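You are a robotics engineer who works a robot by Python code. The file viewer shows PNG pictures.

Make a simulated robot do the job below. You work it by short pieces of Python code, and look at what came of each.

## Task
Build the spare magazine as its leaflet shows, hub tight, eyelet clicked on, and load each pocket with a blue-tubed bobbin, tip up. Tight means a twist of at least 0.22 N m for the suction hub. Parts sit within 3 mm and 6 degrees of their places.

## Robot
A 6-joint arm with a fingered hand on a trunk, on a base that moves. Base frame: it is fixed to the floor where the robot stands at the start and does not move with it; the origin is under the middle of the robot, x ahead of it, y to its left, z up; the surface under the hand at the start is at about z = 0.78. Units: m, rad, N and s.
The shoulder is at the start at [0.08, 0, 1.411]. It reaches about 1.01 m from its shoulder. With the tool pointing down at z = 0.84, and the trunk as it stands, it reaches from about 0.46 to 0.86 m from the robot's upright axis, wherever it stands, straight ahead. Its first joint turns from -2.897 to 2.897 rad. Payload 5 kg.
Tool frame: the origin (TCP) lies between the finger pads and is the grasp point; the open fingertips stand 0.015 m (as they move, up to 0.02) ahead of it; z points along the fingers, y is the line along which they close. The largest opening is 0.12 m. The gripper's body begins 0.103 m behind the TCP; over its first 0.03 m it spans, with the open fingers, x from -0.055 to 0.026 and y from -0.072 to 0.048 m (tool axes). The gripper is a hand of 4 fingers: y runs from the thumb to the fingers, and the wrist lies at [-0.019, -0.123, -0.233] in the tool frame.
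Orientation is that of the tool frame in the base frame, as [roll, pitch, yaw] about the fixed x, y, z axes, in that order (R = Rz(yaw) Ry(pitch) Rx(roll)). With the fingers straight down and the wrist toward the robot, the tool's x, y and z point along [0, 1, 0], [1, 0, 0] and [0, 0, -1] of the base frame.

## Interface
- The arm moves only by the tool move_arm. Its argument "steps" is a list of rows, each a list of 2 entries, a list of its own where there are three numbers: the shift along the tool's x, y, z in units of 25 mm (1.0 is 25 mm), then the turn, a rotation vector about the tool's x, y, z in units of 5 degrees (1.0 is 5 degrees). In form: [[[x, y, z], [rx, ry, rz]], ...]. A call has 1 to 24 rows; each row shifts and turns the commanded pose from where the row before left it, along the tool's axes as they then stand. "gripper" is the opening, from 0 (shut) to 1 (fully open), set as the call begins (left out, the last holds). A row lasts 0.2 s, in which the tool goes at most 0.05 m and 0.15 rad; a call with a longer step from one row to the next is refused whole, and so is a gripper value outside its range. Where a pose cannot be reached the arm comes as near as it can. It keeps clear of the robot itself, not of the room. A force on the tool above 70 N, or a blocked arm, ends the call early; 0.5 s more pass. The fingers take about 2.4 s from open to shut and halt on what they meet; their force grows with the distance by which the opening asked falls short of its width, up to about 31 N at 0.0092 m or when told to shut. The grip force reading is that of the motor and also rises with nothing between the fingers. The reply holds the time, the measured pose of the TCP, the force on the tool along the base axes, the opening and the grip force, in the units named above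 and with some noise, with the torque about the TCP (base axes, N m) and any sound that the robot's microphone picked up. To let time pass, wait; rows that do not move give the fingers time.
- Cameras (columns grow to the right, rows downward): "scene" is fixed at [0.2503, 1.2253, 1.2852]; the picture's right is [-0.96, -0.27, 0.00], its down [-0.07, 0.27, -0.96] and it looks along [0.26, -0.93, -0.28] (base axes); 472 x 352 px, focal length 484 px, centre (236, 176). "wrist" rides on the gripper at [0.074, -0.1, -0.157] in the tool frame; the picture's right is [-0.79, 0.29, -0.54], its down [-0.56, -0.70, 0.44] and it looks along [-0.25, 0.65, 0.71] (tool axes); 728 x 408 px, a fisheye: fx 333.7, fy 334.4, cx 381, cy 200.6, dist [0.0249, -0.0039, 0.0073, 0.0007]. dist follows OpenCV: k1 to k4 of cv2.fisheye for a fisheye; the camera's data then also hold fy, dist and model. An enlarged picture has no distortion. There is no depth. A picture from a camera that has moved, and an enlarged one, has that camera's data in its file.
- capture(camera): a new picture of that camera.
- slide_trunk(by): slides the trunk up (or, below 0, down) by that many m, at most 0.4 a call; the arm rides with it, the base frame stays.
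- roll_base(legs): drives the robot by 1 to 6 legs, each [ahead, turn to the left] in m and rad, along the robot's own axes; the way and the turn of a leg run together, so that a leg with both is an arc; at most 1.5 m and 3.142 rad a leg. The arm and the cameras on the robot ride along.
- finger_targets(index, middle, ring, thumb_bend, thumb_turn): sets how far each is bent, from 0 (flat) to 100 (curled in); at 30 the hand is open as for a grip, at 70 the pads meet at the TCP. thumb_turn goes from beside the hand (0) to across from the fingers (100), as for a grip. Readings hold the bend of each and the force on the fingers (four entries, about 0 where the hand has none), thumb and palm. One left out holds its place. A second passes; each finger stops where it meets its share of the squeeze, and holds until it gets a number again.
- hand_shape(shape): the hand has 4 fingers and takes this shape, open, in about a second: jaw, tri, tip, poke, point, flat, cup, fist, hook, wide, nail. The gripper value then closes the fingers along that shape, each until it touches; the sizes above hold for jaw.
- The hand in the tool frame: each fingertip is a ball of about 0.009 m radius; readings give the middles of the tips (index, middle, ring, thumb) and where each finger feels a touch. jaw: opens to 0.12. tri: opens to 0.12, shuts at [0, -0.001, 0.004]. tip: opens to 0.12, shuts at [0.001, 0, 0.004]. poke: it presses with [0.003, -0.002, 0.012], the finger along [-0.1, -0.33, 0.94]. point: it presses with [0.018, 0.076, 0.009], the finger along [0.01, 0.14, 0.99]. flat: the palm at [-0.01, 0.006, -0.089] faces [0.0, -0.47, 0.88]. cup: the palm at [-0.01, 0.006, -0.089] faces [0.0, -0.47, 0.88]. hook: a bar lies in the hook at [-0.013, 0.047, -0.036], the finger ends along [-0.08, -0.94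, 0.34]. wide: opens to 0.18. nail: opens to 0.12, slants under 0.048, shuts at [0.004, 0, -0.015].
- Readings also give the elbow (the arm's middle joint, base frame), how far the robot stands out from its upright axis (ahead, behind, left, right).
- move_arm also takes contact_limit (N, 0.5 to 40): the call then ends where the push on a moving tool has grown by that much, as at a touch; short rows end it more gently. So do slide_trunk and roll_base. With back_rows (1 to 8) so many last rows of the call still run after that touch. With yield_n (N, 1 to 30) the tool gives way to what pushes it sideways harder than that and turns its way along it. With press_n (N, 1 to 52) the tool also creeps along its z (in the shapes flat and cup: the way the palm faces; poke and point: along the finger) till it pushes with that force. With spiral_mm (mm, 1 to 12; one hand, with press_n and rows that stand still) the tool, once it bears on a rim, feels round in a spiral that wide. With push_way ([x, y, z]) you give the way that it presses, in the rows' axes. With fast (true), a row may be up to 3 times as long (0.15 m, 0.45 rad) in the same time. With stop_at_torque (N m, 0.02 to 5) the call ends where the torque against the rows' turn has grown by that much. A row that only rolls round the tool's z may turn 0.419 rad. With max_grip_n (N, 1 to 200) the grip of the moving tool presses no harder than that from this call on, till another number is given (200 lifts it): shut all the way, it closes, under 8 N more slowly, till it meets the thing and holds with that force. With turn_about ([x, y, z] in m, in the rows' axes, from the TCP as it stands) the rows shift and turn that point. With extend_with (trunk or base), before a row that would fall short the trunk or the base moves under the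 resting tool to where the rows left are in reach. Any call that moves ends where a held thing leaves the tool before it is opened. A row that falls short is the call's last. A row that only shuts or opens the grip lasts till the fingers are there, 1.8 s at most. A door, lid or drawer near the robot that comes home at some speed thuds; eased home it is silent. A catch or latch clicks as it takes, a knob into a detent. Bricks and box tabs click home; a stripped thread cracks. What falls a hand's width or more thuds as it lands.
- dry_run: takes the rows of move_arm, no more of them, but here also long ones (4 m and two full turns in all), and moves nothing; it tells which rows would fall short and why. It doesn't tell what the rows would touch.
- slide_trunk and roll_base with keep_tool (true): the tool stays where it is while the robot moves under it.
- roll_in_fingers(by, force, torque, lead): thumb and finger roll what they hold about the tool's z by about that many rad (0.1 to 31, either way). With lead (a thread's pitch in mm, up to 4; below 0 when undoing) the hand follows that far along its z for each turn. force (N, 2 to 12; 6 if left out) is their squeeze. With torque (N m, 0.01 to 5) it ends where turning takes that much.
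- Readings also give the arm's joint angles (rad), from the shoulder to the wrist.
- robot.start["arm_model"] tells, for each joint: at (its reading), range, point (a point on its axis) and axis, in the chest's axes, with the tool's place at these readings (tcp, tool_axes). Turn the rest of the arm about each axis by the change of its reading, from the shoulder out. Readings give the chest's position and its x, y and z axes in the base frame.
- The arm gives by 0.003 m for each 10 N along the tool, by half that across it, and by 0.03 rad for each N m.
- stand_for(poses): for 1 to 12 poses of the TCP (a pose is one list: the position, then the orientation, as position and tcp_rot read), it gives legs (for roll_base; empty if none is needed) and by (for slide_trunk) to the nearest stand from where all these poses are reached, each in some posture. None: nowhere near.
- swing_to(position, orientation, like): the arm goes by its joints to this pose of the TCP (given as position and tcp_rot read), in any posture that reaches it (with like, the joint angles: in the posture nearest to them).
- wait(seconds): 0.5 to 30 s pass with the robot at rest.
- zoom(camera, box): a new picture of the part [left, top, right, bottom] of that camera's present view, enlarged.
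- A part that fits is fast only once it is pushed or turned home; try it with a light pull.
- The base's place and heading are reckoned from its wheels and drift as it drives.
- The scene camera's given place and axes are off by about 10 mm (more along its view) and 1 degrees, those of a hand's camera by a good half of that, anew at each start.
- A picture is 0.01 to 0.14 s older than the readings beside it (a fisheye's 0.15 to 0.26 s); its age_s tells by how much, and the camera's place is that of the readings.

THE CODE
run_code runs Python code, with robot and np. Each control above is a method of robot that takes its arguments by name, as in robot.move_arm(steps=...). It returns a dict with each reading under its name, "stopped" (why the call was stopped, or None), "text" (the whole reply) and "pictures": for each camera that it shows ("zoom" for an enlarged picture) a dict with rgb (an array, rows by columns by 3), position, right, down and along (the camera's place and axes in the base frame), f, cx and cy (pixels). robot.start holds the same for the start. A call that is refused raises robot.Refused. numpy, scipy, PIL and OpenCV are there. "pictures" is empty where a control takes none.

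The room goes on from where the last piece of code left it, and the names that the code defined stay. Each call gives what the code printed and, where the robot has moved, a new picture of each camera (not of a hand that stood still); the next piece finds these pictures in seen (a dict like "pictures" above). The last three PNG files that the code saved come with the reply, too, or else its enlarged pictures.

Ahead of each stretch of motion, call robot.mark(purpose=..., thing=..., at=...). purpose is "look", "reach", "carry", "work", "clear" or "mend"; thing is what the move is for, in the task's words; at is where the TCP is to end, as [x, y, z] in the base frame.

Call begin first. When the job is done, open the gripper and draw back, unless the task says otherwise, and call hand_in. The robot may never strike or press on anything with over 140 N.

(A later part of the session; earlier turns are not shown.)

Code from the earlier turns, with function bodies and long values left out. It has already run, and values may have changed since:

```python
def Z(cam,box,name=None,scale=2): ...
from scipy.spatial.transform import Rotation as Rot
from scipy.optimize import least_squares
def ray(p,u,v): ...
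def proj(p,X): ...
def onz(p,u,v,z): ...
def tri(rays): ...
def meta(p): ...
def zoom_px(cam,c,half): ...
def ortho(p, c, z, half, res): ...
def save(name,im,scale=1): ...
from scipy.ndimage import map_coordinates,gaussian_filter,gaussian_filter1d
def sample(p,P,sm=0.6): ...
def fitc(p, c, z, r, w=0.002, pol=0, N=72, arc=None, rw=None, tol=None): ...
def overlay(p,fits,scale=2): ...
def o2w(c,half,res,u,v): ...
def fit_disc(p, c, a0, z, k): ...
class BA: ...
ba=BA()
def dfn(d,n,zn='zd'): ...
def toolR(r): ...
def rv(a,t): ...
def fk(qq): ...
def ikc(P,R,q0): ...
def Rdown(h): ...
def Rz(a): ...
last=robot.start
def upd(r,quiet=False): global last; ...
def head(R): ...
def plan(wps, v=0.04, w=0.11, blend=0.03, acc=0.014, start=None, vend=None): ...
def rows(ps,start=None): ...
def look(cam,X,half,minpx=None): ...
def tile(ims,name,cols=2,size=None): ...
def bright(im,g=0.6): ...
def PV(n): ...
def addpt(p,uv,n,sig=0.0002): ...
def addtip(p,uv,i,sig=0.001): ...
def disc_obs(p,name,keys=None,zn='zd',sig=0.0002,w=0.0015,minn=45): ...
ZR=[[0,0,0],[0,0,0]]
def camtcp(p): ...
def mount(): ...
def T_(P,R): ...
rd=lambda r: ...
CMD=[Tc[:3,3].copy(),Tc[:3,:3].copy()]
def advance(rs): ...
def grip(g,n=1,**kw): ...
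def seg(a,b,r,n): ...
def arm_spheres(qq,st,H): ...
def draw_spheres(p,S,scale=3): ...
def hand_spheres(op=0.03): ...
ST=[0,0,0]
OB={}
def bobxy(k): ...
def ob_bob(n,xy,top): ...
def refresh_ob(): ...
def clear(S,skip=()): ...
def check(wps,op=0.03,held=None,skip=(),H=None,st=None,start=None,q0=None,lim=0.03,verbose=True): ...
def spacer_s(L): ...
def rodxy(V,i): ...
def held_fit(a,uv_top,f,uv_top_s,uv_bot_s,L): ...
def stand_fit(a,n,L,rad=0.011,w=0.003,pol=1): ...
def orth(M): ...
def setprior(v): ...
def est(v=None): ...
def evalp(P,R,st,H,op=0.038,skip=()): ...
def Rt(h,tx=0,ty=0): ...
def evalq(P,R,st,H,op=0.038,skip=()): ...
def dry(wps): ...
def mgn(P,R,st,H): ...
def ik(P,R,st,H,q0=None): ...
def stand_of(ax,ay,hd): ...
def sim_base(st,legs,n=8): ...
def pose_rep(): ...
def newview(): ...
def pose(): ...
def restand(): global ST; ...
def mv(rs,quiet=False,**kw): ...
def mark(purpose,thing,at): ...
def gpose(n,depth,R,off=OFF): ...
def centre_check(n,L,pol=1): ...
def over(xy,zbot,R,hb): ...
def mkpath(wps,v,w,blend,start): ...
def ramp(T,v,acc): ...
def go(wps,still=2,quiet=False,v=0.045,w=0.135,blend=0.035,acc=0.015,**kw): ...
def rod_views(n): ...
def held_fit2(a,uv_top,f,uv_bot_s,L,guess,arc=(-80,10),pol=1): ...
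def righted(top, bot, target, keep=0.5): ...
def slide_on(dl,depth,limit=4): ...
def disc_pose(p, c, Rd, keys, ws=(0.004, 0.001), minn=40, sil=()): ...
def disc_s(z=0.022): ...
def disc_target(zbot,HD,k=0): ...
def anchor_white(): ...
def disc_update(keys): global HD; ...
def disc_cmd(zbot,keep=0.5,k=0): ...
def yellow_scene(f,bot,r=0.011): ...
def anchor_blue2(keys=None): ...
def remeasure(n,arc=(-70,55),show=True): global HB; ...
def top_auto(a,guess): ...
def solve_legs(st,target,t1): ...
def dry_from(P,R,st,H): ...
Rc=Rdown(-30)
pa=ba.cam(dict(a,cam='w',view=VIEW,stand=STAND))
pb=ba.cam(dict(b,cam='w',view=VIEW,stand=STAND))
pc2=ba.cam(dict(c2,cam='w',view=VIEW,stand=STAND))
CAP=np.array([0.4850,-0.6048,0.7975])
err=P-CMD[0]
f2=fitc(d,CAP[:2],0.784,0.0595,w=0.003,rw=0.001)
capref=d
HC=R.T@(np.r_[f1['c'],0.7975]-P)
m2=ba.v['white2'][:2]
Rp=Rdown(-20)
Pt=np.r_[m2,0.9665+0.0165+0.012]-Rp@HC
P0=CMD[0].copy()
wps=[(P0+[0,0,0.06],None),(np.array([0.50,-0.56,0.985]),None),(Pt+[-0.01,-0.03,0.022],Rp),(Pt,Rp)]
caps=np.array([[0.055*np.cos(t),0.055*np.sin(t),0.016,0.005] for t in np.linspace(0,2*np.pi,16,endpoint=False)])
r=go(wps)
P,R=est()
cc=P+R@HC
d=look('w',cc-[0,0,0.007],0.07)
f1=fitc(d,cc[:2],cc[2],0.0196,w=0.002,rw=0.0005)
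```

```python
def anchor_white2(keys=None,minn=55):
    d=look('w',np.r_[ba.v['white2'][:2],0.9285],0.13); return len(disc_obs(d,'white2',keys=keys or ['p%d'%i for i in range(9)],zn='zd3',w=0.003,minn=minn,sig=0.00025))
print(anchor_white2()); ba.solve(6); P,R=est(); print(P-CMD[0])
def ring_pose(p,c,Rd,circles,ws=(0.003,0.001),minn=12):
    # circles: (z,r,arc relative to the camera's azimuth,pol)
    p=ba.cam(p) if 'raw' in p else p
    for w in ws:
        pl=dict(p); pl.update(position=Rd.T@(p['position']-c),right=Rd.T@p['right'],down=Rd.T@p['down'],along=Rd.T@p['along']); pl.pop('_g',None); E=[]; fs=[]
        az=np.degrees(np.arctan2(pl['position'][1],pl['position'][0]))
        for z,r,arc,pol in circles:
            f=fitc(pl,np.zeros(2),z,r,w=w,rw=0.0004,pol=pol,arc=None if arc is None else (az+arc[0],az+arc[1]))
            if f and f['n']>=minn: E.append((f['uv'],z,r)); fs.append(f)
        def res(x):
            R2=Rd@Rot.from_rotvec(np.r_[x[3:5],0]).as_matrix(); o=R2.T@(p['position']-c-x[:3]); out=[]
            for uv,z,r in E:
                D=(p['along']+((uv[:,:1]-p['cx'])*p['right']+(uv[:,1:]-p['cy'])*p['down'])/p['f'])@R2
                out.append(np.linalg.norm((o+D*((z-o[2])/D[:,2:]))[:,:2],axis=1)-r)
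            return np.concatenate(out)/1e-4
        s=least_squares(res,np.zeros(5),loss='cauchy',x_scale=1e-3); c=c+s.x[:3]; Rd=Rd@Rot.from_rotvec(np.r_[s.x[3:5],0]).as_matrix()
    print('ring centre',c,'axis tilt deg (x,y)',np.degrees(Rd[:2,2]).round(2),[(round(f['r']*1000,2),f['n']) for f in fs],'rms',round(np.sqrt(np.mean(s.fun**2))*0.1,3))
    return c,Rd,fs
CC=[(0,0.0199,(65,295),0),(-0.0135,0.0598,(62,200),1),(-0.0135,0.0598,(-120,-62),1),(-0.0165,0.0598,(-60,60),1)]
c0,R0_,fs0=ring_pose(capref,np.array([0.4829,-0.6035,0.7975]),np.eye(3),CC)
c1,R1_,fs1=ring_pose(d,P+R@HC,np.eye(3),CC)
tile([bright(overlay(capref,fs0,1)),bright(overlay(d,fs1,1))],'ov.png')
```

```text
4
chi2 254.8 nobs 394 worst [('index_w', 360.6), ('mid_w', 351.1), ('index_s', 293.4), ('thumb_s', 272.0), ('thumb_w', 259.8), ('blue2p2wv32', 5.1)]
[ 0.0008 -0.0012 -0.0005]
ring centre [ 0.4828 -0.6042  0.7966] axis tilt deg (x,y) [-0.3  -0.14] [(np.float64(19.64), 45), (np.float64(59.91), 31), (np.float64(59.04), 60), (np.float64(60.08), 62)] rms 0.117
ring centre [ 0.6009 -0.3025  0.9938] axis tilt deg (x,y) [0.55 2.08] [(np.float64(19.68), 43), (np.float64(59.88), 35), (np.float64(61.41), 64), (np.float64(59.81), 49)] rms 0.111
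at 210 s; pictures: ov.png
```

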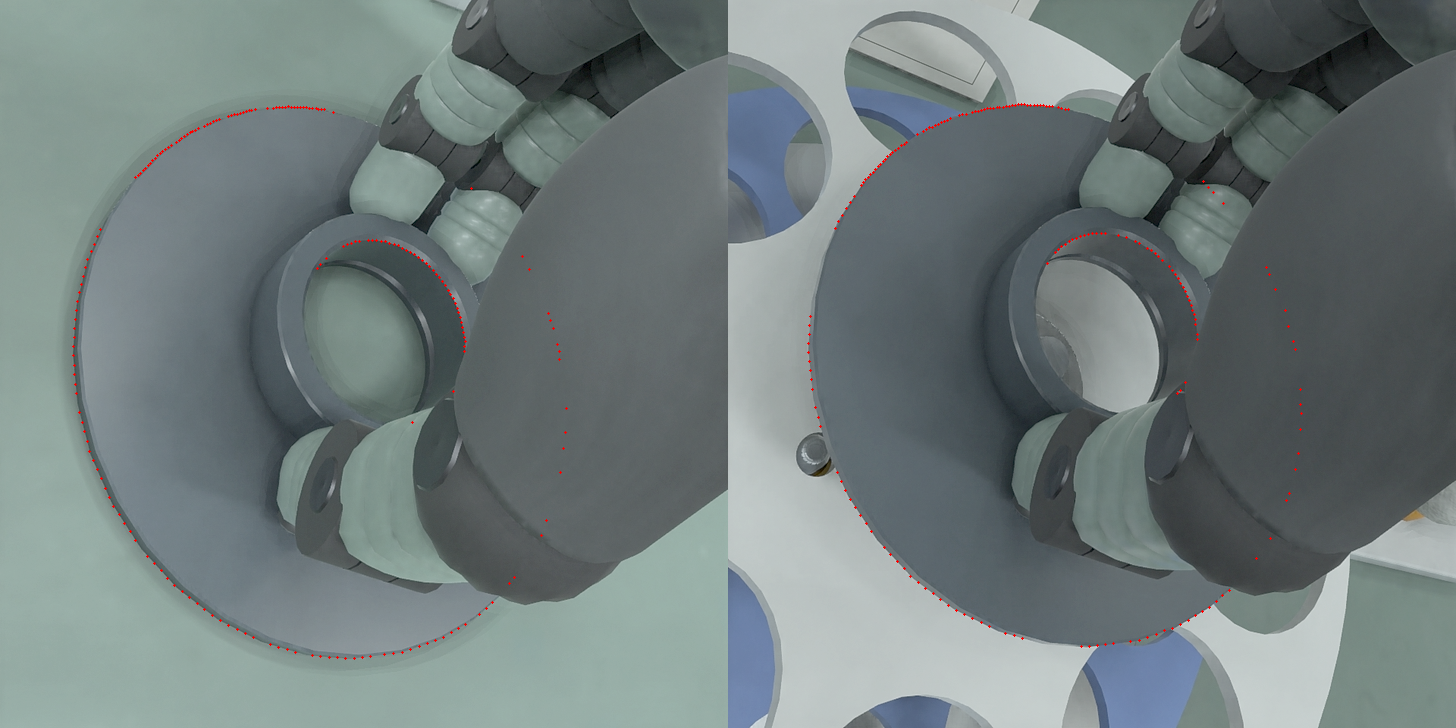

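```python
HC=(R.T@(c1-P),R.T@R1_)
ax=R1_[:,2]; rv=np.cross(ax,[0,0,1.]); Rfix=Rot.from_rotvec(rv*0.9).as_matrix()
Rn=Rfix@R; err=P-CMD[0]
def capP(zbot): return np.r_[m2,zbot+0.0165]-Rn@HC[0]-0.7*err
Rcmd=Rfix@CMD[1]
r=go([(capP(0.960),Rcmd),(capP(0.9255),Rcmd)],v=0.005,w=0.02,blend=0.003,contact_limit=4)
newview(); print(anchor_white2()); ba.solve(6); P,R=est(); print(P-CMD[0])
d=look('w',P+R@HC[0]-[0,0,0.007],0.07)
c1,R1_,fs1=ring_pose(d,P+R@HC[0],R@HC[1],CC)
save('ov.png',bright(overlay(d,fs1,1)))
```

```text
t 213.0 pos [ 0.5933 -0.3225  0.9469] head -20.62 tilt [ 1.42 -0.63] F [0.6, -0.3, 2.9] T [-0.06, -0.09, -0.01] w 0.0411 g 11.9 H 1.4501 STOP: None
    mean force: [0.71, 0.38, 1.74] | touch: [[0.0095, 0.0239, 0.0044], [-0.0072, 0.0226, 0.011], -, [-0.0002, -0.0286, 0.0041]] | joints allow a turn about the tool's z of: [1.745, -1.396]
    true pos [ 0.5991 -0.3041  0.9469] read-cmd mm [-1.8 -3.3  2. ] rot [-0.45 -0.12  0.31]
5
chi2 256.7 nobs 399 worst [('index_w', 360.6), ('mid_w', 351.1), ('index_s', 293.4), ('thumb_s', 272.0), ('thumb_w', 259.8), ('blue2p2wv32', 5.1)]
[-0.0002 -0.0028  0.0018]
ring centre [ 0.5994 -0.3023  0.9449] axis tilt deg (x,y) [ 0.26 -0.07] [(np.float64(19.28), 48), (np.float64(59.44), 43), (np.float64(59.51), 70), (np.float64(59.66), 52)] rms 0.307
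at 213 s; pictures: scene, wrist, ov.png
```

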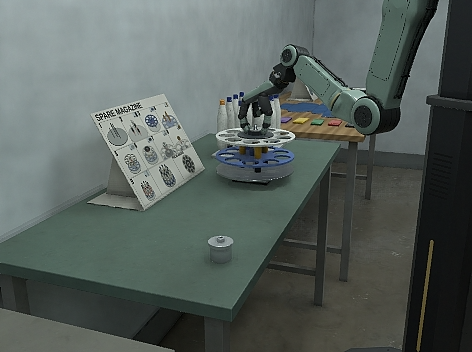

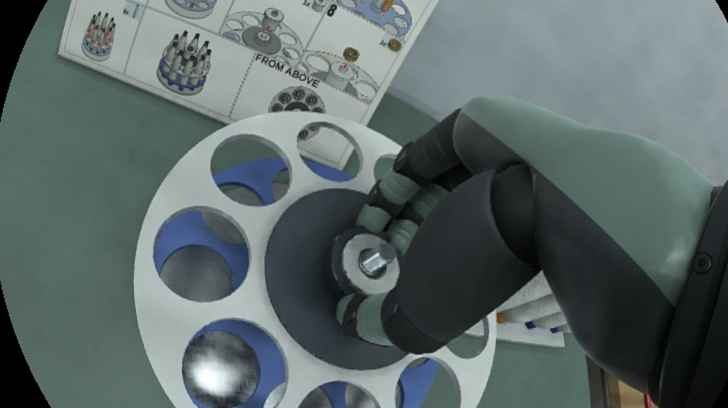

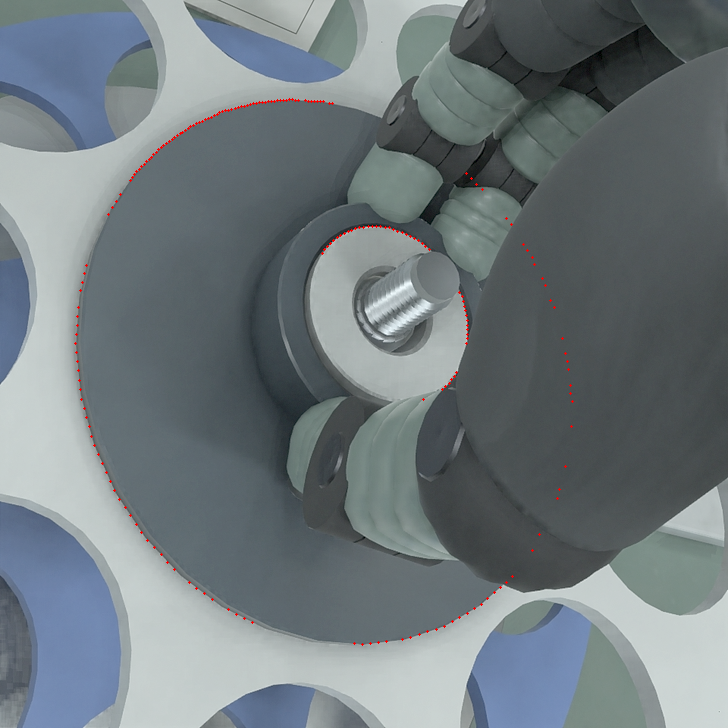

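```python
t=look('w',np.r_[ba.v['post'][:2],0.957],0.016,minpx=25); save('a.png',t['rgb']); thr=t
l=zoom_px('wrist',(310,45),75); save('b.png',l['rgb'])
hs=look('s',np.r_[ba.v['hub_top'][:2],0.81],0.04,minpx=20); save('c.png',bright(hs['rgb'],0.8),2)
print(t['f'],np.linalg.norm(t['position']-np.r_[ba.v['post'][:2],0.957]))
for z in np.arange(0.946,0.968,0.002): print(round(z,3),proj(t,np.r_[ba.v['post'][:2],z]).round(1))
```

```text
2715.7 0.1885426706171876
0.946 [280.  412.8]
0.948 [294.3 403.7]
0.95 [308.7 394.4]
0.952 [323.3 385. ]
0.954 [338.2 375.4]
0.956 [353.3 365.7]
0.958 [368.6 355.9]
0.96 [384.1 345.9]
0.962 [399.9 335.7]
0.964 [416.  325.4]
0.966 [432.3 314.9]
0.968 [448.9 304.2]
at 213 s; pictures: a.png, b.png, c.png
```

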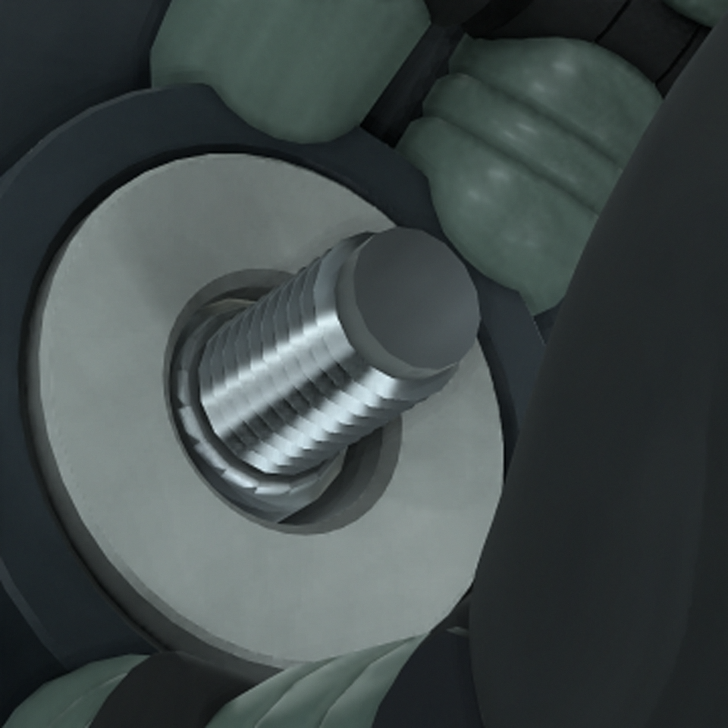

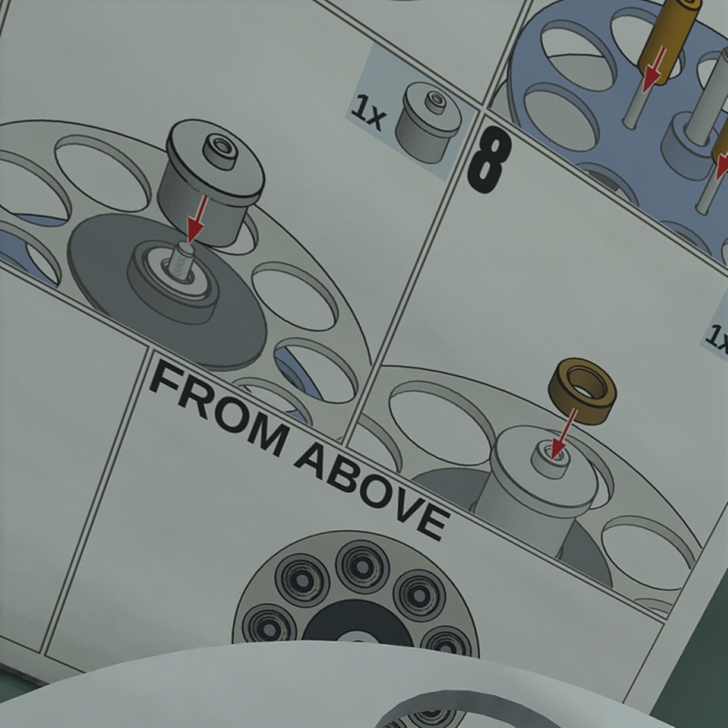

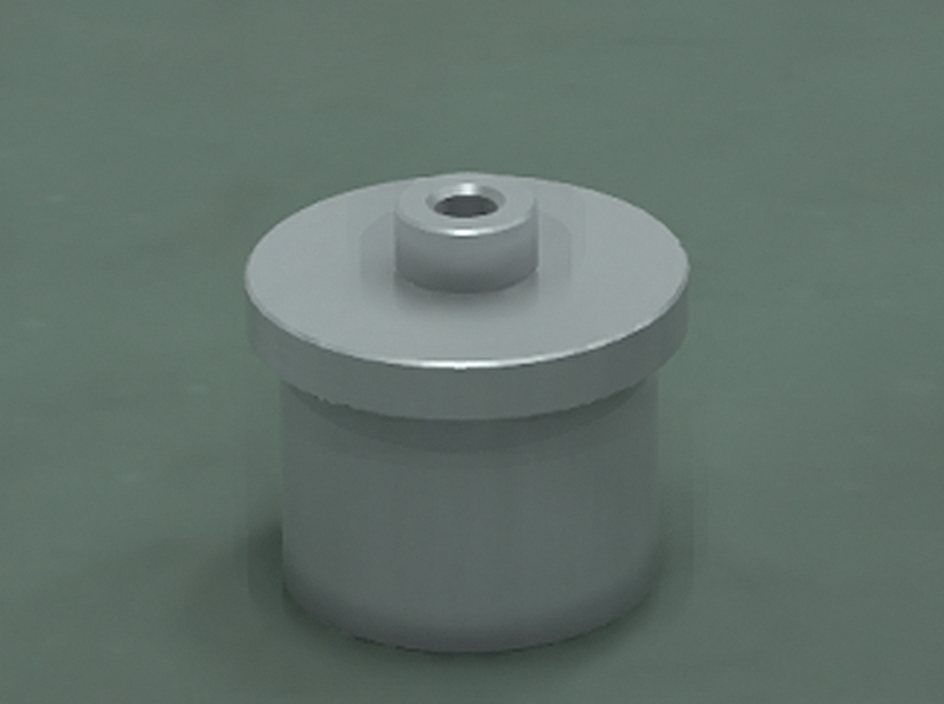

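```python
import datetime; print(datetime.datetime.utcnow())
# post top centre in this picture
pt=fitc(thr,ba.v['post'][:2],0.9665,0.0045,w=0.002,rw=0.0008); print(pt['c'],pt['r'],pt['n'])
az=np.arctan2(*(thr['position'][:2]-pt['c'])[::-1])
zz=np.arange(0.949,0.9645,0.00005); aa=az+np.radians(np.linspace(-60,60,121))
X=np.stack([pt['c'][0]+0.0057*np.cos(aa)[None]+0*zz[:,None],pt['c'][1]+0.0057*np.sin(aa)[None]+0*zz[:,None],zz[:,None]+0*aa[None]],-1)
I=sample(thr,X).mean(-1); Id=I-gaussian_filter1d(I,30,axis=0)
ps=np.arange(1.0,3.0,0.01); sc=[np.abs((Id*np.exp(2j*np.pi*zz[:,None]*1000/p)).sum(0)).mean() for p in ps]; print('pitch',ps[np.argmax(sc)])
save('a.png',np.clip(I[::-1],0,255).astype(np.uint8) if I.max()>2 else (I[::-1]*255).astype(np.uint8),3)
pz=np.r_[ba.v['post'][:2],1.0]
print([(h,round(mgn(pz,Rdown(h),ST,1.45),2)) for h in range(70,-131,-10)])
print([(h,round(mgn(np.r_[ba.v['hub_top'][:2],0.822],Rdown(h),ST,1.45),2)) for h in range(90,-31,-10)])
print(ba.v['hub_top'])
```

```text
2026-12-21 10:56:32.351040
[ 0.5999 -0.3006] 0.0049203033679983 56
pitch 1.7500000000000007
Traceback (most recent call last):
  File "code44", line 10, in ik
    qq,e,mg,pts=_ik(P,R,st,H,q0); lo=np.interp(abs(qq[0]),[0.6,0.96,1.1],[-0.28,-0.38,-0.55]); return qq,e,min(mg,qq[1]-lo),pts
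                ~~~^^^^^^^^^^^^^
  File "code11", line 31, in ik
    qq,e,mg=ikc(Pc,Rc,q0)
            ~~~^^^^^^^^^^
  File "code11", line 16, in ikc
    p,Rr,pts,axs=fk(qq)
                 ~~^^^^
  File "code11", line 11, in fk
    Rj=rv(a,qq[j]-Q0[j]); t=R@(PT[j]-Rj@PT[j])+t; R=R@Rj
TypeError: 'numpy.ndarray' object is not callable
at 213 s; pictures: a.png
```

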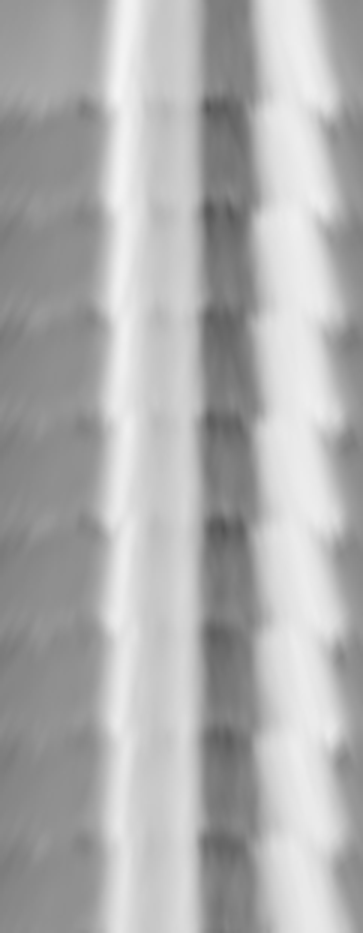

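```python
def rv(a,t): return Rot.from_rotvec(np.asarray(a)*t).as_matrix()
import types
def gl(code):
    import dis
    s={i.argval for i in dis.get_instructions(code) if i.opname=='LOAD_GLOBAL'}
    for k in code.co_consts:
        if isinstance(k,types.CodeType): s|=gl(k)
    return s
G=globals(); use={}
for n_,f_ in list(G.items()):
    if isinstance(f_,types.FunctionType) and f_.__globals__ is G:
        for g_ in gl(f_.__code__):
            if g_ in G and not isinstance(G[g_],(types.FunctionType,types.ModuleType,type)): use.setdefault(g_,[]).append(n_)
print({k:(type(G[k]).__name__,v[:4]) for k,v in use.items()})
qq,e,mg,_=ik(*pose(),ST,1.45,np.array(last['joint angles'])); print(qq,last['joint angles'])
pz=np.r_[ba.v['post'][:2],1.0]
print([(h,round(float(mgn(pz,Rdown(h),ST,1.45)),2)) for h in range(70,-131,-10)])
print([(h,round(float(mgn(np.r_[ba.v['hub_top'][:2],0.822],Rdown(h),ST,1.45)),2)) for h in range(90,-31,-10)])
print(ba.v['hub_top'])
```

```text
{'robot': ('Robot', ['Z', 'zoom_px', 'go', 'mark']), 'PXO': ('float', ['ortho', 'sample']), 'PT': ('ndarray', ['fk']), 'JI': ('list', ['fk', 'ikc']), 'TR0': ('ndarray', ['fk']), 'Q0': ('ndarray', ['fk']), 'AX': ('ndarray', ['fk']), 'TCP0': ('ndarray', ['fk']), 'LIM': ('ndarray', ['ikc']), 'LOG': ('list', ['upd']), 'ba': ('BA', ['pose', 'mark', 'look', 'addpt']), 'STAND': ('str', ['pose', 'mark', 'look', '_nv']), 'CMD': ('list', ['go', 'newview', 'advance', 'mv']), 'ZR': ('list', ['go', 'grip']), 'VP': ('dict', ['newview', 'setprior', 'est']), 'CW': ('dict', ['newview', 'look', 'mount', '_nv']), 'VIEW': ('str', ['newview', 'look', 'addtip', 'disc_obs']), 'S0': ('dict', ['look']), 'last': ('dict', ['addtip', 'check', 'dry_from', '_pose']), 'W0': ('dict', ['mount']), 'R0': ('ndarray', ['mount']), 'bs': ('dict',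 ['bobxy', 'refresh_ob']), 'bw': ('dict', ['bobxy', 'refresh_ob']), 'sb': ('dict', ['bobxy']), 'OB': ('dict', ['ob_bob', 'refresh_ob', 'clear']), 'LF': ('list', ['clear']), 'ZT': ('float', ['clear']), 'WL': ('list', ['clear']), 'ST': ('list', ['check', 'dry_from', 'restand']), 'nview': ('int', ['_nv']), 'Mp': ('ndarray', ['setprior', 'est']), 'MR': ('ndarray', ['setprior', 'est']), 'HD': ('tuple', ['disc_update', 'disc_cmd']), 'HB': ('ndarray', ['remeasure']), 'HC': ('tuple', ['capP']), 'err': ('ndarray', ['capP']), 'Rn': ('ndarray', ['capP']), 'm2': ('ndarray', ['capP'])}
[-0.0281  0.1171  0.      1.9531  0.2299 -1.4615 -0.2931] [-0.033, 0.119, 0.0, 1.948, 0.227, -1.459, -0.288]
[(70, -0.16), (60, -0.09), (50, -0.02), (40, 0.05), (30, 0.12), (20, 0.19), (10, 0.26), (0, 0.32), (-10, 0.36), (-20, 0.4), (-30, 0.41), (-40, 0.41), (-50, 0.39), (-60, 0.34), (-70, 0.28), (-80, 0.21), (-90, 0.13), (-100, 0.05), (-110, -0.03), (-120, -0.11), (-130, -0.19)]
[(90, 0.6), (80, 0.65), (70, 0.6), (60, 0.56), (50, 0.54), (40, 0.52), (30, 0.51), (20, 0.52), (10, 0.54), (0, 0.57), (-10, 0.61), (-20, 0.51), (-30, 0.4)]
[0.5405 0.2853 0.8305]
at 213 s; pictures: none, as the robot has not moved
```

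```python
OB.pop('cap'); OB['cap2']=[(*m2,0.929,0.932,0.06),(*m2,0.932,0.9455,0.0265)]
HUB=ba.v['hub_top'].copy(); P0=CMD[0].copy(); Rh=Rdown(30)
wps=[(P0+[0,0,0.06],None),(np.array([0.555,0.05,0.985]),Rdown(18)),(np.r_[HUB[:2],0.935],Rh),(np.r_[HUB[:2],0.862],Rh)]
check(wps,op=0.078,lim=0.04)
mark('clear','cap',P0+[0,0,0.06])
r=mv([ZR]*2,gripper=0.66,quiet=True); print(r['gripper_width'])
mark('reach','suction hub',np.r_[HUB[:2],0.823])
r=go(wps,gripper=0.66)
newview(); P,R=est(); print(P-CMD[0])
d=look('w',np.r_[HUB[:2],0.812],0.05)
f1=fitc(d,HUB[:2],0.8225,0.028,w=0.004,rw=0.001,arc=None); f2=fitc(d,HUB[:2],0.8305,0.0045,w=0.004,rw=0.001)
for f in (f1,f2): print(f['c'],f['r'],f['rms'],f['n'])
save('ov.png',bright(overlay(d,[f1,f2],1),0.8))
```

```text
ik err 0.0001 margin 0.17 q_end [-1.42 -0.03  0.    1.87 -0.11 -1.2   0.18] {'cap2': 6, 'whitedisc': 9, 'rodA': 10, 'yA': 15, 'hub': 22, 'yB': 25, 'rodB': 26, 'post': 28}
0.0697
t 219.9 pos [0.5418 0.2662 0.8631] head 29.18 tilt [-0.16 -0.19] F [-0.6, 1.0, 1.0] T [0.01, -0.06, 0.01] w 0.0786 g 0.1 H 1.4501 STOP: None
    mean force: [-0.32, 0.11, 0.4] | joints allow a turn about the tool's z of: [1.571, -2.269]
    true pos [0.538  0.2837 0.8631] read-cmd mm [-2.5 -1.7  1.1] rot [-0.15 -0.19  0.1 ]
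[-0.0027 -0.0017  0.0013]
[0.5416 0.2857] 0.027928655341704023 2.9155810791374135e-05 61
[0.542  0.2857] 0.003982198367920937 2.7827055034864307e-05 57
at 220 s; pictures: scene, wrist, ov.png
```

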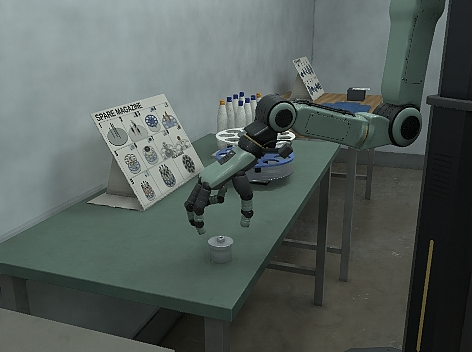

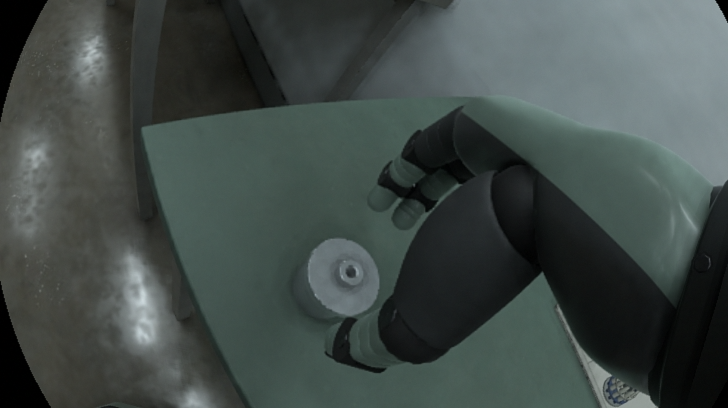

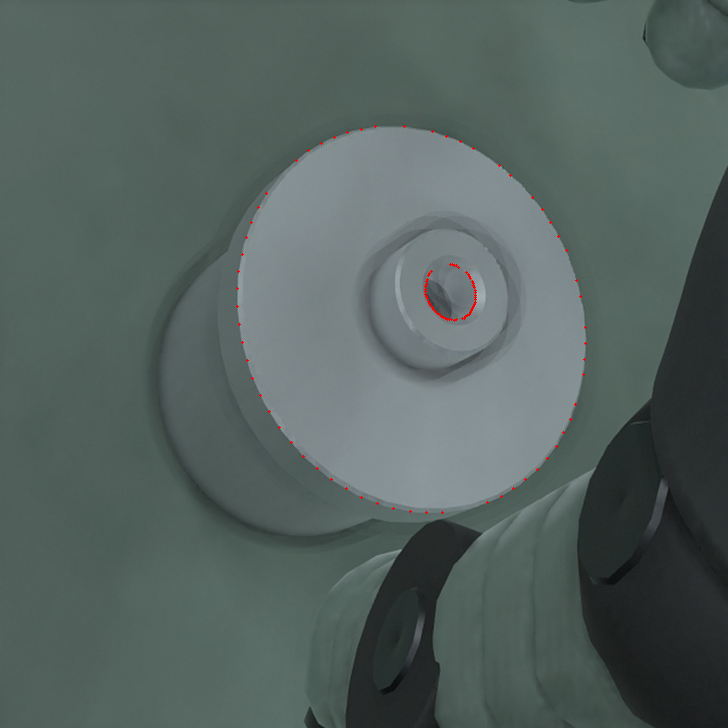

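```python
HUB=np.r_[f1['c'],0.8225]; hubref=d
for nm,z,r_,arc,pol in [('flange bottom',0.8145,0.028,(-55,55),0),('body bottom',0.781,0.024,(-70,70),0),('nub top',0.8305,0.009,(70,290),0)]:
    az=np.degrees(np.arctan2(*(d['position'][:2]-HUB[:2])[::-1])); f=fitc(d,HUB[:2],z,r_,w=0.0015,rw=0.0004,arc=(az+arc[0],az+arc[1]),pol=pol); print(nm,(f['c']-HUB[:2])*1000,f['r'],f['n'],f['rms'])
err=P-CMD[0]
Pt=np.r_[HUB[:2],0.8217]-Rh@np.array([0.0002,-0.0012,0])-0.5*err
r=go([(Pt,Rh)],v=0.015,acc=0.006)
newview(); P,R=est(); print(P,P-CMD[0])
d=look('w',np.r_[HUB[:2],0.812],0.05)
f1=fitc(d,HUB[:2],0.8225,0.028,w=0.003,rw=0.0005)
for f in (f1,): print(f['c'],f['r'],f['rms'],f['n'],'in tool',(R.T@(np.r_[f['c'],f['z']]-P)*1000).round(1))
save('ov.png',bright(overlay(d,[f1],1),0.8)); print(last['fingertips'])
```

```text
flange bottom [ 0.6389 -0.0407] 0.028073884916809035 61 3.328314921037228e-05
body bottom [ 0.2162 -0.0203] 0.023873215534423956 57 3.2084660561653404e-05
nub top [ 0.594  -0.0285] 0.009049889956706825 56 3.754111759585092e-05
t 221.4 pos [0.5449 0.2679 0.8221] head 29.18 tilt [-0.16 -0.19] F [0.2, 0.4, 0.6] T [0.03, -0.01, -0.04] w 0.0786 g 0.1 H 1.4501 STOP: None
    mean force: [0.16, -0.07, -0.2] | joints allow a turn about the tool's z of: [2.094, -3.142]
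    true pos [0.5411 0.2854 0.8221] read-cmd mm [-3.  -1.6  1.1] rot [-0.15 -0.19  0.1 ]
[0.5413 0.2858 0.8221] [-0.0028 -0.0012  0.0011]
[0.5405 0.2868] 0.02779521590072555 2.8940457297683852e-05 45 in tool [ 1.4 -0.2 -0.4]
[[0.0102, 0.0485, 0.0042], [-0.0117, 0.0482, 0.005], [-0.034, -0.0075, -0.0655], [0.0, -0.0495, 0.0038]]
at 221 s; pictures: scene, wrist, ov.png
```

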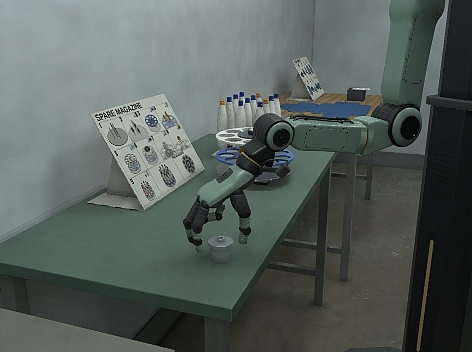

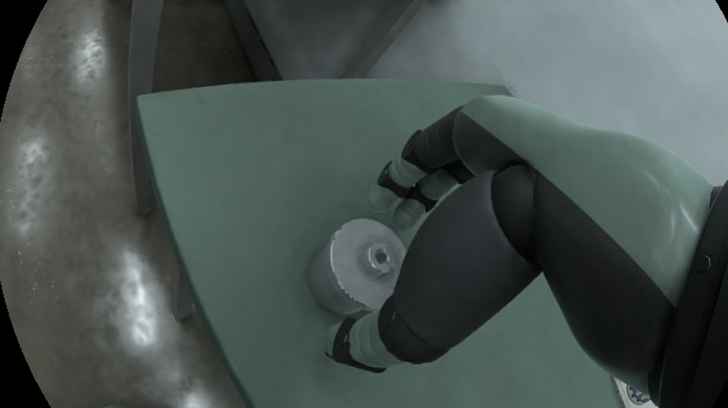

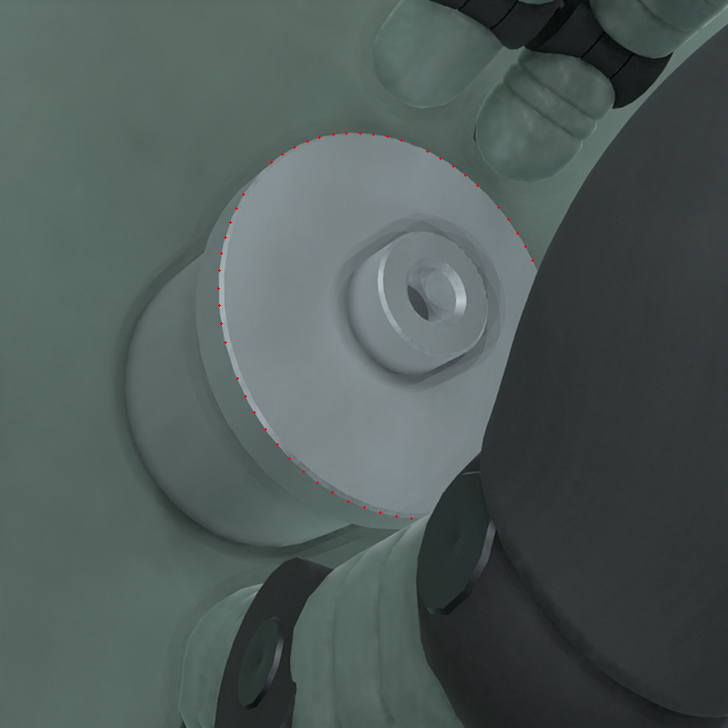

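```python
r=mv([[[0.0016/0.025,0.0008/0.025,0.0003/0.025],[0,0,0]]]+[ZR]*6,gripper=0.0,max_grip_n=18)
print(r['fingertips'],r['finger forces'])
newview(); P,R=est()
HCC=[(0,0.0279,(60,300),0),(-0.0415,0.0239,(-70,70),0),(-0.0073,0.028,(-50,50),0),(0.0086,0.009,(70,290),0)]
d=look('w',np.r_[HUB[:2],0.812],0.05); hub0=d
c1,R1_,fs1=ring_pose(d,np.r_[f1['c'],0.8225],np.eye(3),HCC)
HH=(R.T@(c1-P),R.T@R1_); print(HH[0]*1000)
c0,R0_,fs0=ring_pose(hubref,HUB,np.eye(3),HCC)
tile([bright(overlay(hubref,fs0,1),0.8),bright(overlay(d,fs1,1),0.8)],'ov.png')
```

```text
t 223.3 pos [0.5456 0.2694 0.8211] head 29.18 tilt [-0.16 -0.19] F [-0.1, 1.2, 0.9] T [-0.01, -0.03, -0.01] w 0.0476 g 18.5 H 1.4501 STOP: None
    mean force: [0.25, 0.19, 0.03] | touch: [[0.0094, 0.0246, 0.005], [-0.0093, 0.0262, 0.0052], -, [-0.0004, -0.0282, 0.0022]] | joints allow a turn about the tool's z of: [2.094, -3.142]
    true pos [0.5418 0.2869 0.8211] read-cmd mm [-2.2 -1.8  0.4] rot [-0.15 -0.19  0.1 ]
[[0.0125, 0.032, 0.0044], [-0.0106, 0.0326, 0.0054], [-0.0334, -0.0074, -0.071], [0.0002, -0.0347, 0.0035]] [7.1, 8.0, 0.1, 0.1, 14.8, 0.0]
ring centre [0.5407 0.2855 0.821 ] axis tilt deg (x,y) [0.09 0.05] [(np.float64(28.36), 29), (np.float64(23.86), 56), (np.float64(27.99), 47), (np.float64(9.04), 58)] rms 0.099
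[-0.5772 -0.7155 -0.2017]
ring centre [0.542  0.2857 0.8223] axis tilt deg (x,y) [ 0.06 -0.  ] [(np.float64(28.04), 57), (np.float64(23.91), 55), (np.float64(27.95), 59), (np.float64(9.05), 56)] rms 0.064
at 223 s; pictures: scene, wrist, ov.png
```

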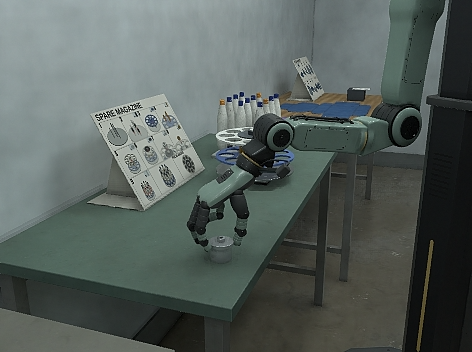

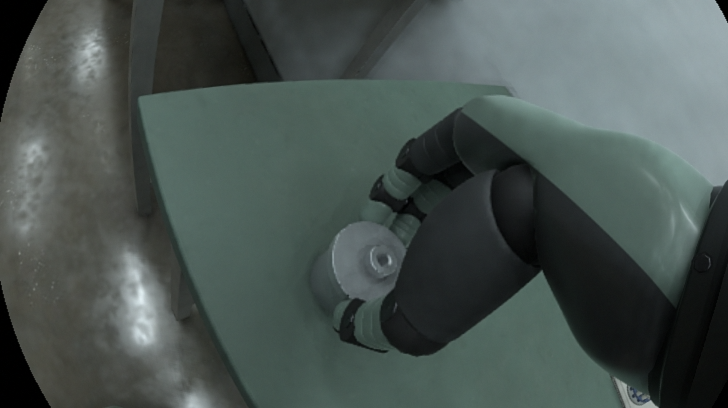

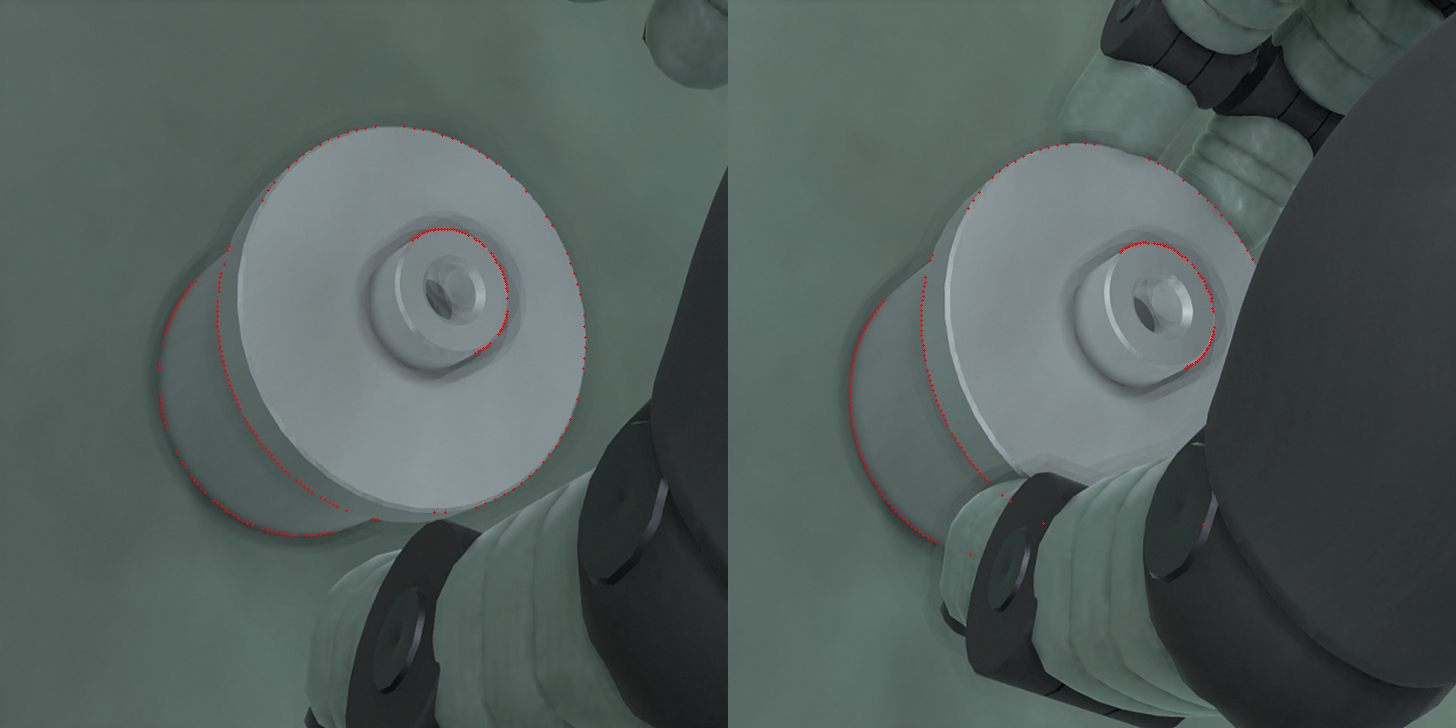

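```python
PC=np.array([0.5996,-0.3013])
P0=CMD[0].copy(); Pt=np.r_[PC,0.9665+0.0415+0.007]-Rh@HH[0]
wps=[(P0+[0,0,0.05],None),(np.array([0.575,-0.08,1.025]),None),(Pt+[0,0.02,0.022],None),(Pt,None)]
hubs=np.array([[0,0,0.018,0.024],[0.015,0,0.033,0.009],[-0.015,0,0.033,0.009],[0,0.015,0.033,0.009],[0,-0.015,0.033,0.009]])
OB.pop('hub',None)
check(wps,op=0.048,held=hubs,lim=0.04)
mark('carry','suction hub',np.r_[PC,1.0])
r=go(wps,v=0.04)
newview(); print(anchor_white2()); ba.solve(6); P,R=est(); print(P,P-CMD[0])
d=look('w',P+R@HH[0]-[0,0,0.015],0.05)
c1,R1_,fs1=ring_pose(d,P+R@HH[0],R@HH[1],HCC); HH=(R.T@(c1-P),R.T@R1_); print(HH[0]*1000,'bottom',c1-0.0415*R1_[:,2])
save('ov.png',bright(overlay(d,fs1,1),0.8))
```

```text
ik err 0.0001 margin 0.05 q_end [ 0.08  0.38  0.    1.8   0.67 -1.91 -1.01] {'post': 6, 'table': 7, 'whitedisc': 24, 'cap2': 27}
t 227.8 pos [ 0.5926 -0.3205  1.0139] head 29.35 tilt [0.06 0.14] F [0.5, 0.6, -2.8] T [-0.01, 0.05, -0.02] w 0.046 g 18.0 H 1.4501 STOP: None
    mean force: [-0.39, -0.41, -2.83] | touch: [[0.0104, 0.0247, 0.0056], [-0.0094, 0.0265, 0.0054], -, [-0.0002, -0.0281, 0.0026]] | joints allow a turn about the tool's z of: [2.269, -0.175]
    true pos [ 0.5983 -0.3021  1.0139] read-cmd mm [-1.6 -1.7 -0.9] rot [0.05 0.14 0.27]
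5
chi2 256.6 nobs 404 worst [('mid_w', 250.0), ('index_w', 247.9), ('thumb_w', 226.8), ('thumb_s', 200.8), ('index_s', 199.4), ('blue2p2wv32', 5.1)]
[ 0.5993 -0.3015  1.0138] [-0.0006 -0.0011 -0.001 ]
ring centre [ 0.5988 -0.3024  1.0133] axis tilt deg (x,y) [0.05 0.23] [(np.float64(27.96), 40), (np.float64(24.13), 50), (np.float64(27.59), 48), (np.float64(9.03), 51)] rms 0.08
[-0.5626 -0.8693  0.5131] bottom [ 0.5988 -0.3026  0.9718]
at 228 s; pictures: scene, wrist, ov.png
```

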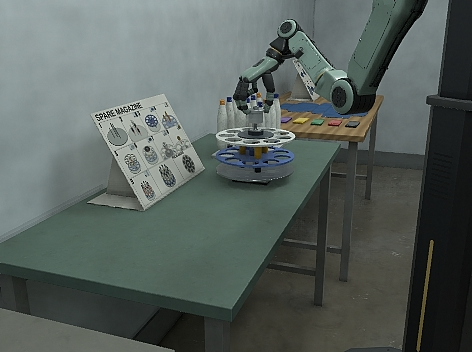

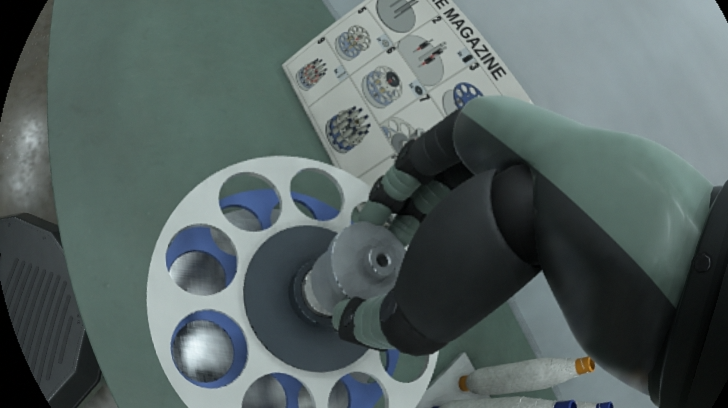

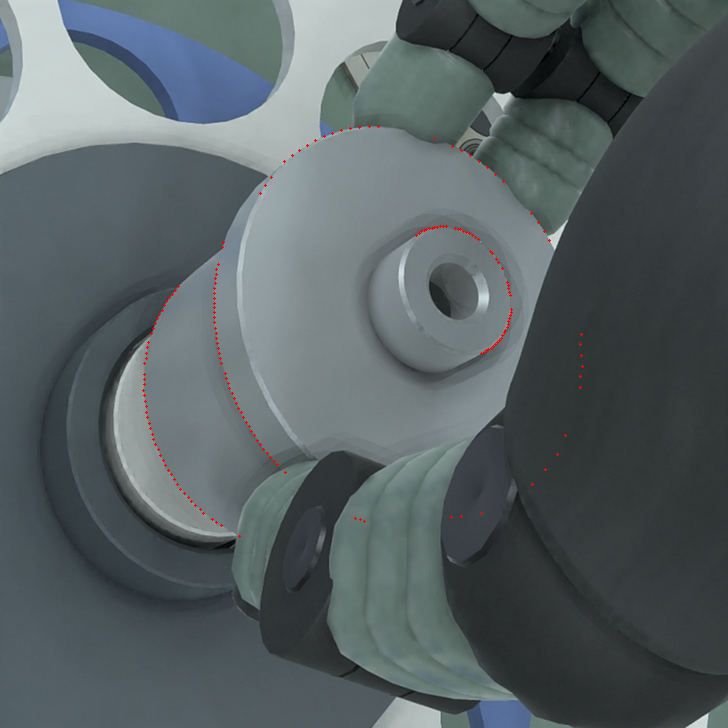

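```python
PC=np.array([0.5998,-0.3009])
bot=c1-0.0415*R1_[:,2]; dl=np.r_[PC-bot[:2],0]; print(dl)
P0=CMD[0].copy()
r=go([(P0+dl+[0,0,-0.003],None),(P0+dl+[0,0,-0.026],None)],v=0.003,blend=0.001,contact_limit=4)
newview(); print(anchor_white2()); ba.solve(6); P,R=est(); print(P,P-CMD[0])
d=look('w',P+R@HH[0]-[0,0,0.015],0.05)
c1,R1_,fs1=ring_pose(d,P+R@HH[0],R@HH[1],HCC); HH=(R.T@(c1-P),R.T@R1_); print(HH[0]*1000,'bottom',c1-0.0415*R1_[:,2])
save('ov.png',bright(overlay(d,fs1,1),0.8))
s=look('s',np.r_[PC,0.975],0.05,minpx=20); save('b.png',bright(s['rgb'],0.8),2)
```

```text
[0.001  0.0017 0.    ]
t 230.0 pos [ 0.5937 -0.3179  0.9974] head 29.12 tilt [-0.07  0.  ] F [3.1, -0.6, -2.0] T [0.01, -0.07, 0.01] w 0.0461 g 17.7 H 1.45 STOP: stopped in row 8: the force on the tool changed by as much as was asked; the commanded pose now lies on the row's line, as far along as the tool got
    touch: [[0.01, 0.0252, 0.0053], [-0.0093, 0.0263, 0.0052], -, [0.0001, -0.0276, 0.0036]] | joints allow a turn about the tool's z of: [2.269, -0.175] | stopped in row 8: the force on the tool changed by as much as was asked; the commanded pose now lies on the row's line, as far along as the tool got
    true pos [ 0.5994 -0.2995  0.9974] read-cmd mm [0. 0. 0.] rot [0. 0. 0.]
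STOPPED stopped in row 8: the force on the tool changed by as much as was asked; the commanded pose now lies on the row's line, as far along as the tool got
6
chi2 258.5 nobs 410 worst [('index_w', 179.1), ('mid_w', 174.4), ('index_s', 142.2), ('thumb_w', 132.4), ('thumb_s', 130.5), ('blue2p2wv32', 5.1)]
[ 0.6001 -0.2997  0.9966] [ 0.0007 -0.0002 -0.0008]
ring centre [ 0.5998 -0.3008  0.9966] axis tilt deg (x,y) [0.11 0.11] [(np.float64(28.33), 46), (np.float64(24.12), 52), (np.float64(27.79), 50), (np.float64(9.0), 56)] rms 0.169
[-0.7665 -0.7545  0.0312] bottom [ 0.5997 -0.3008  0.9551]
at 230 s; pictures: scene, wrist, ov.png, b.png
```

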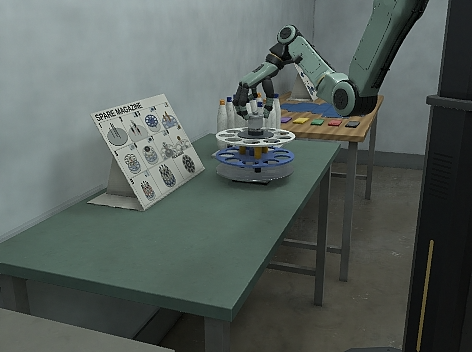

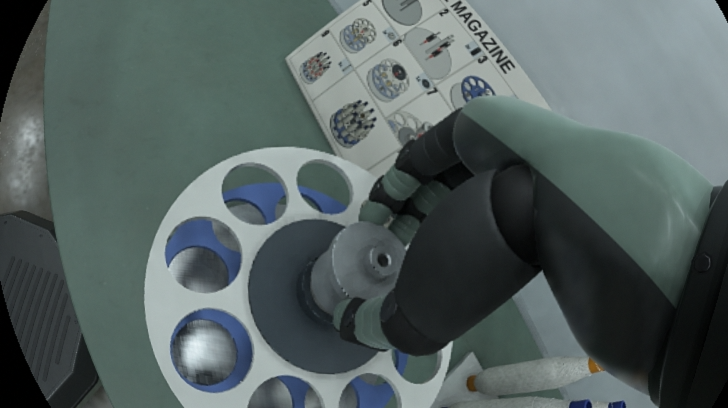

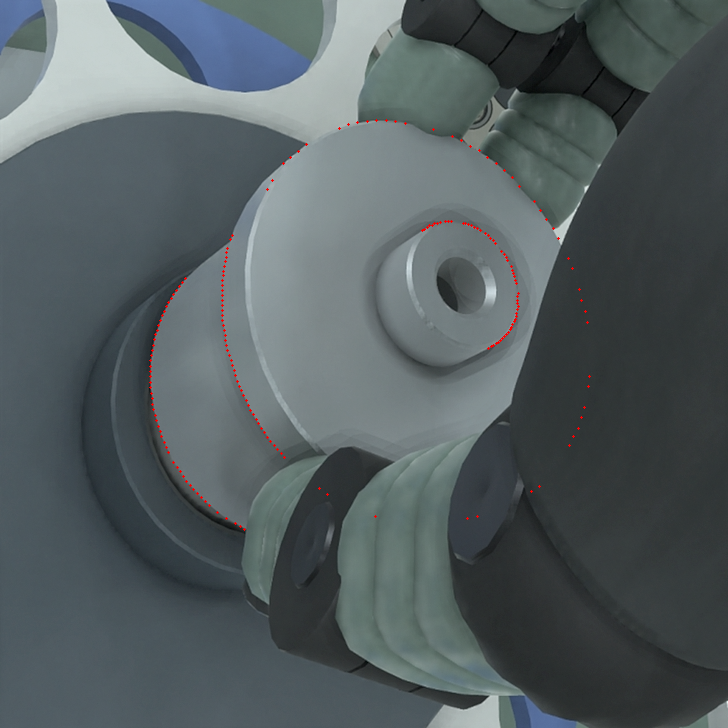

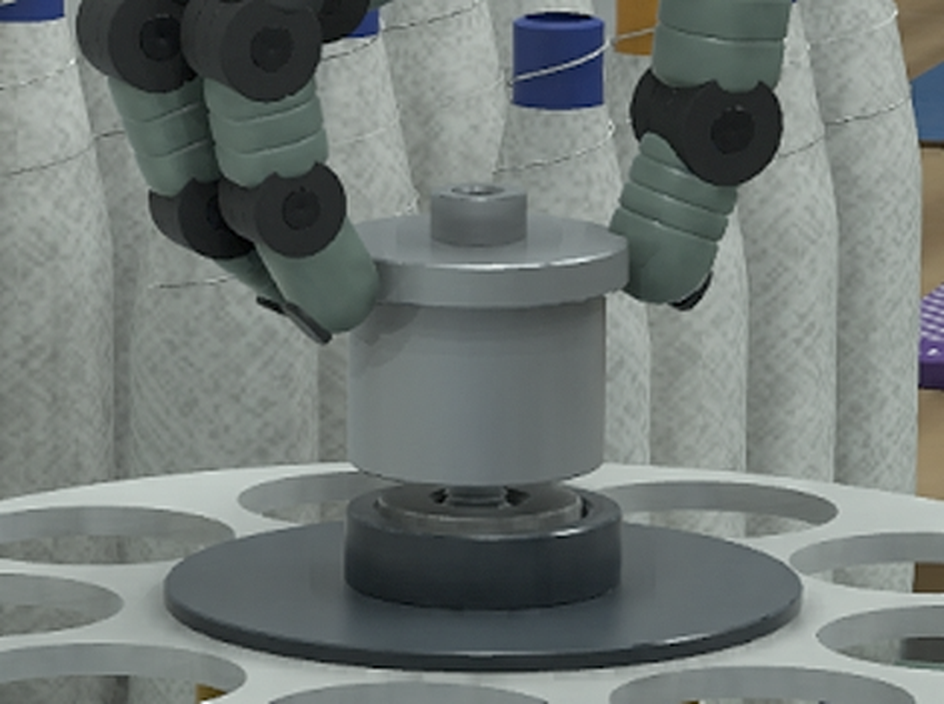

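```python
mark('work','suction hub',np.r_[PC,0.990])
st=[[[0.0004/0.025*0,0,0],[0,0,0]]]*3+[[[0,0,0],[0,0,a]] for a in (0.8,1.4,1.5,1.5,1.5,1.5,1.2,0.6)]+[ZR]*2
r=mv(st,press_n=5,turn_about=[-0.0006,-0.0008,0])
newview(); print(anchor_white2()); ba.solve(6); P,R=est(); print(P,P-CMD[0])
d=look('w',P+R@HH[0]-[0,0,0.015],0.05)
c1,R1_,fs1=ring_pose(d,P+R@HH[0],R@HH[1],HCC); HH=(R.T@(c1-P),R.T@R1_); print(HH[0]*1000,'bottom',c1-0.0415*R1_[:,2])
s=look('s',np.r_[PC,0.975],0.05,minpx=20); save('b.png',bright(s['rgb'],0.8),2)
```

```text
t 232.8 pos [ 0.595  -0.3192  0.9956] head -20.67 tilt [-0.09 -0.25] F [1.4, 2.5, 3.6] T [0.03, -0.01, 0.04] w 0.0461 g 18.0 H 1.4501 STOP: None
    mean force: [2.03, 1.96, 3.27] | touch: [[0.0104, 0.0263, 0.0044], [-0.0087, 0.0259, 0.004], -, [-0.0003, -0.0285, 0.003]] | joints allow a turn about the tool's z of: [1.396, -1.222]
    true pos [ 0.6007 -0.3008  0.9956] read-cmd mm [0. 0. 0.] rot [0. 0. 0.]
6
chi2 261.2 nobs 416 worst [('index_w', 179.1), ('mid_w', 174.4), ('index_s', 142.2), ('thumb_w', 132.4), ('thumb_s', 130.5), ('blue2p2wv32', 5.1)]
[ 0.6004 -0.301   0.996 ] [-0.0003 -0.0002  0.0004]
ring centre [ 0.5998 -0.3013  0.9958] axis tilt deg (x,y) [-0.04 -0.28] [(np.float64(28.01), 45), (np.float64(24.02), 55), (np.float64(27.97), 50), (np.float64(9.02), 57)] rms 0.098
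[-0.5271 -0.4808  0.1623] bottom [ 0.5998 -0.3011  0.9543]
at 233 s; pictures: scene, wrist, b.png
```

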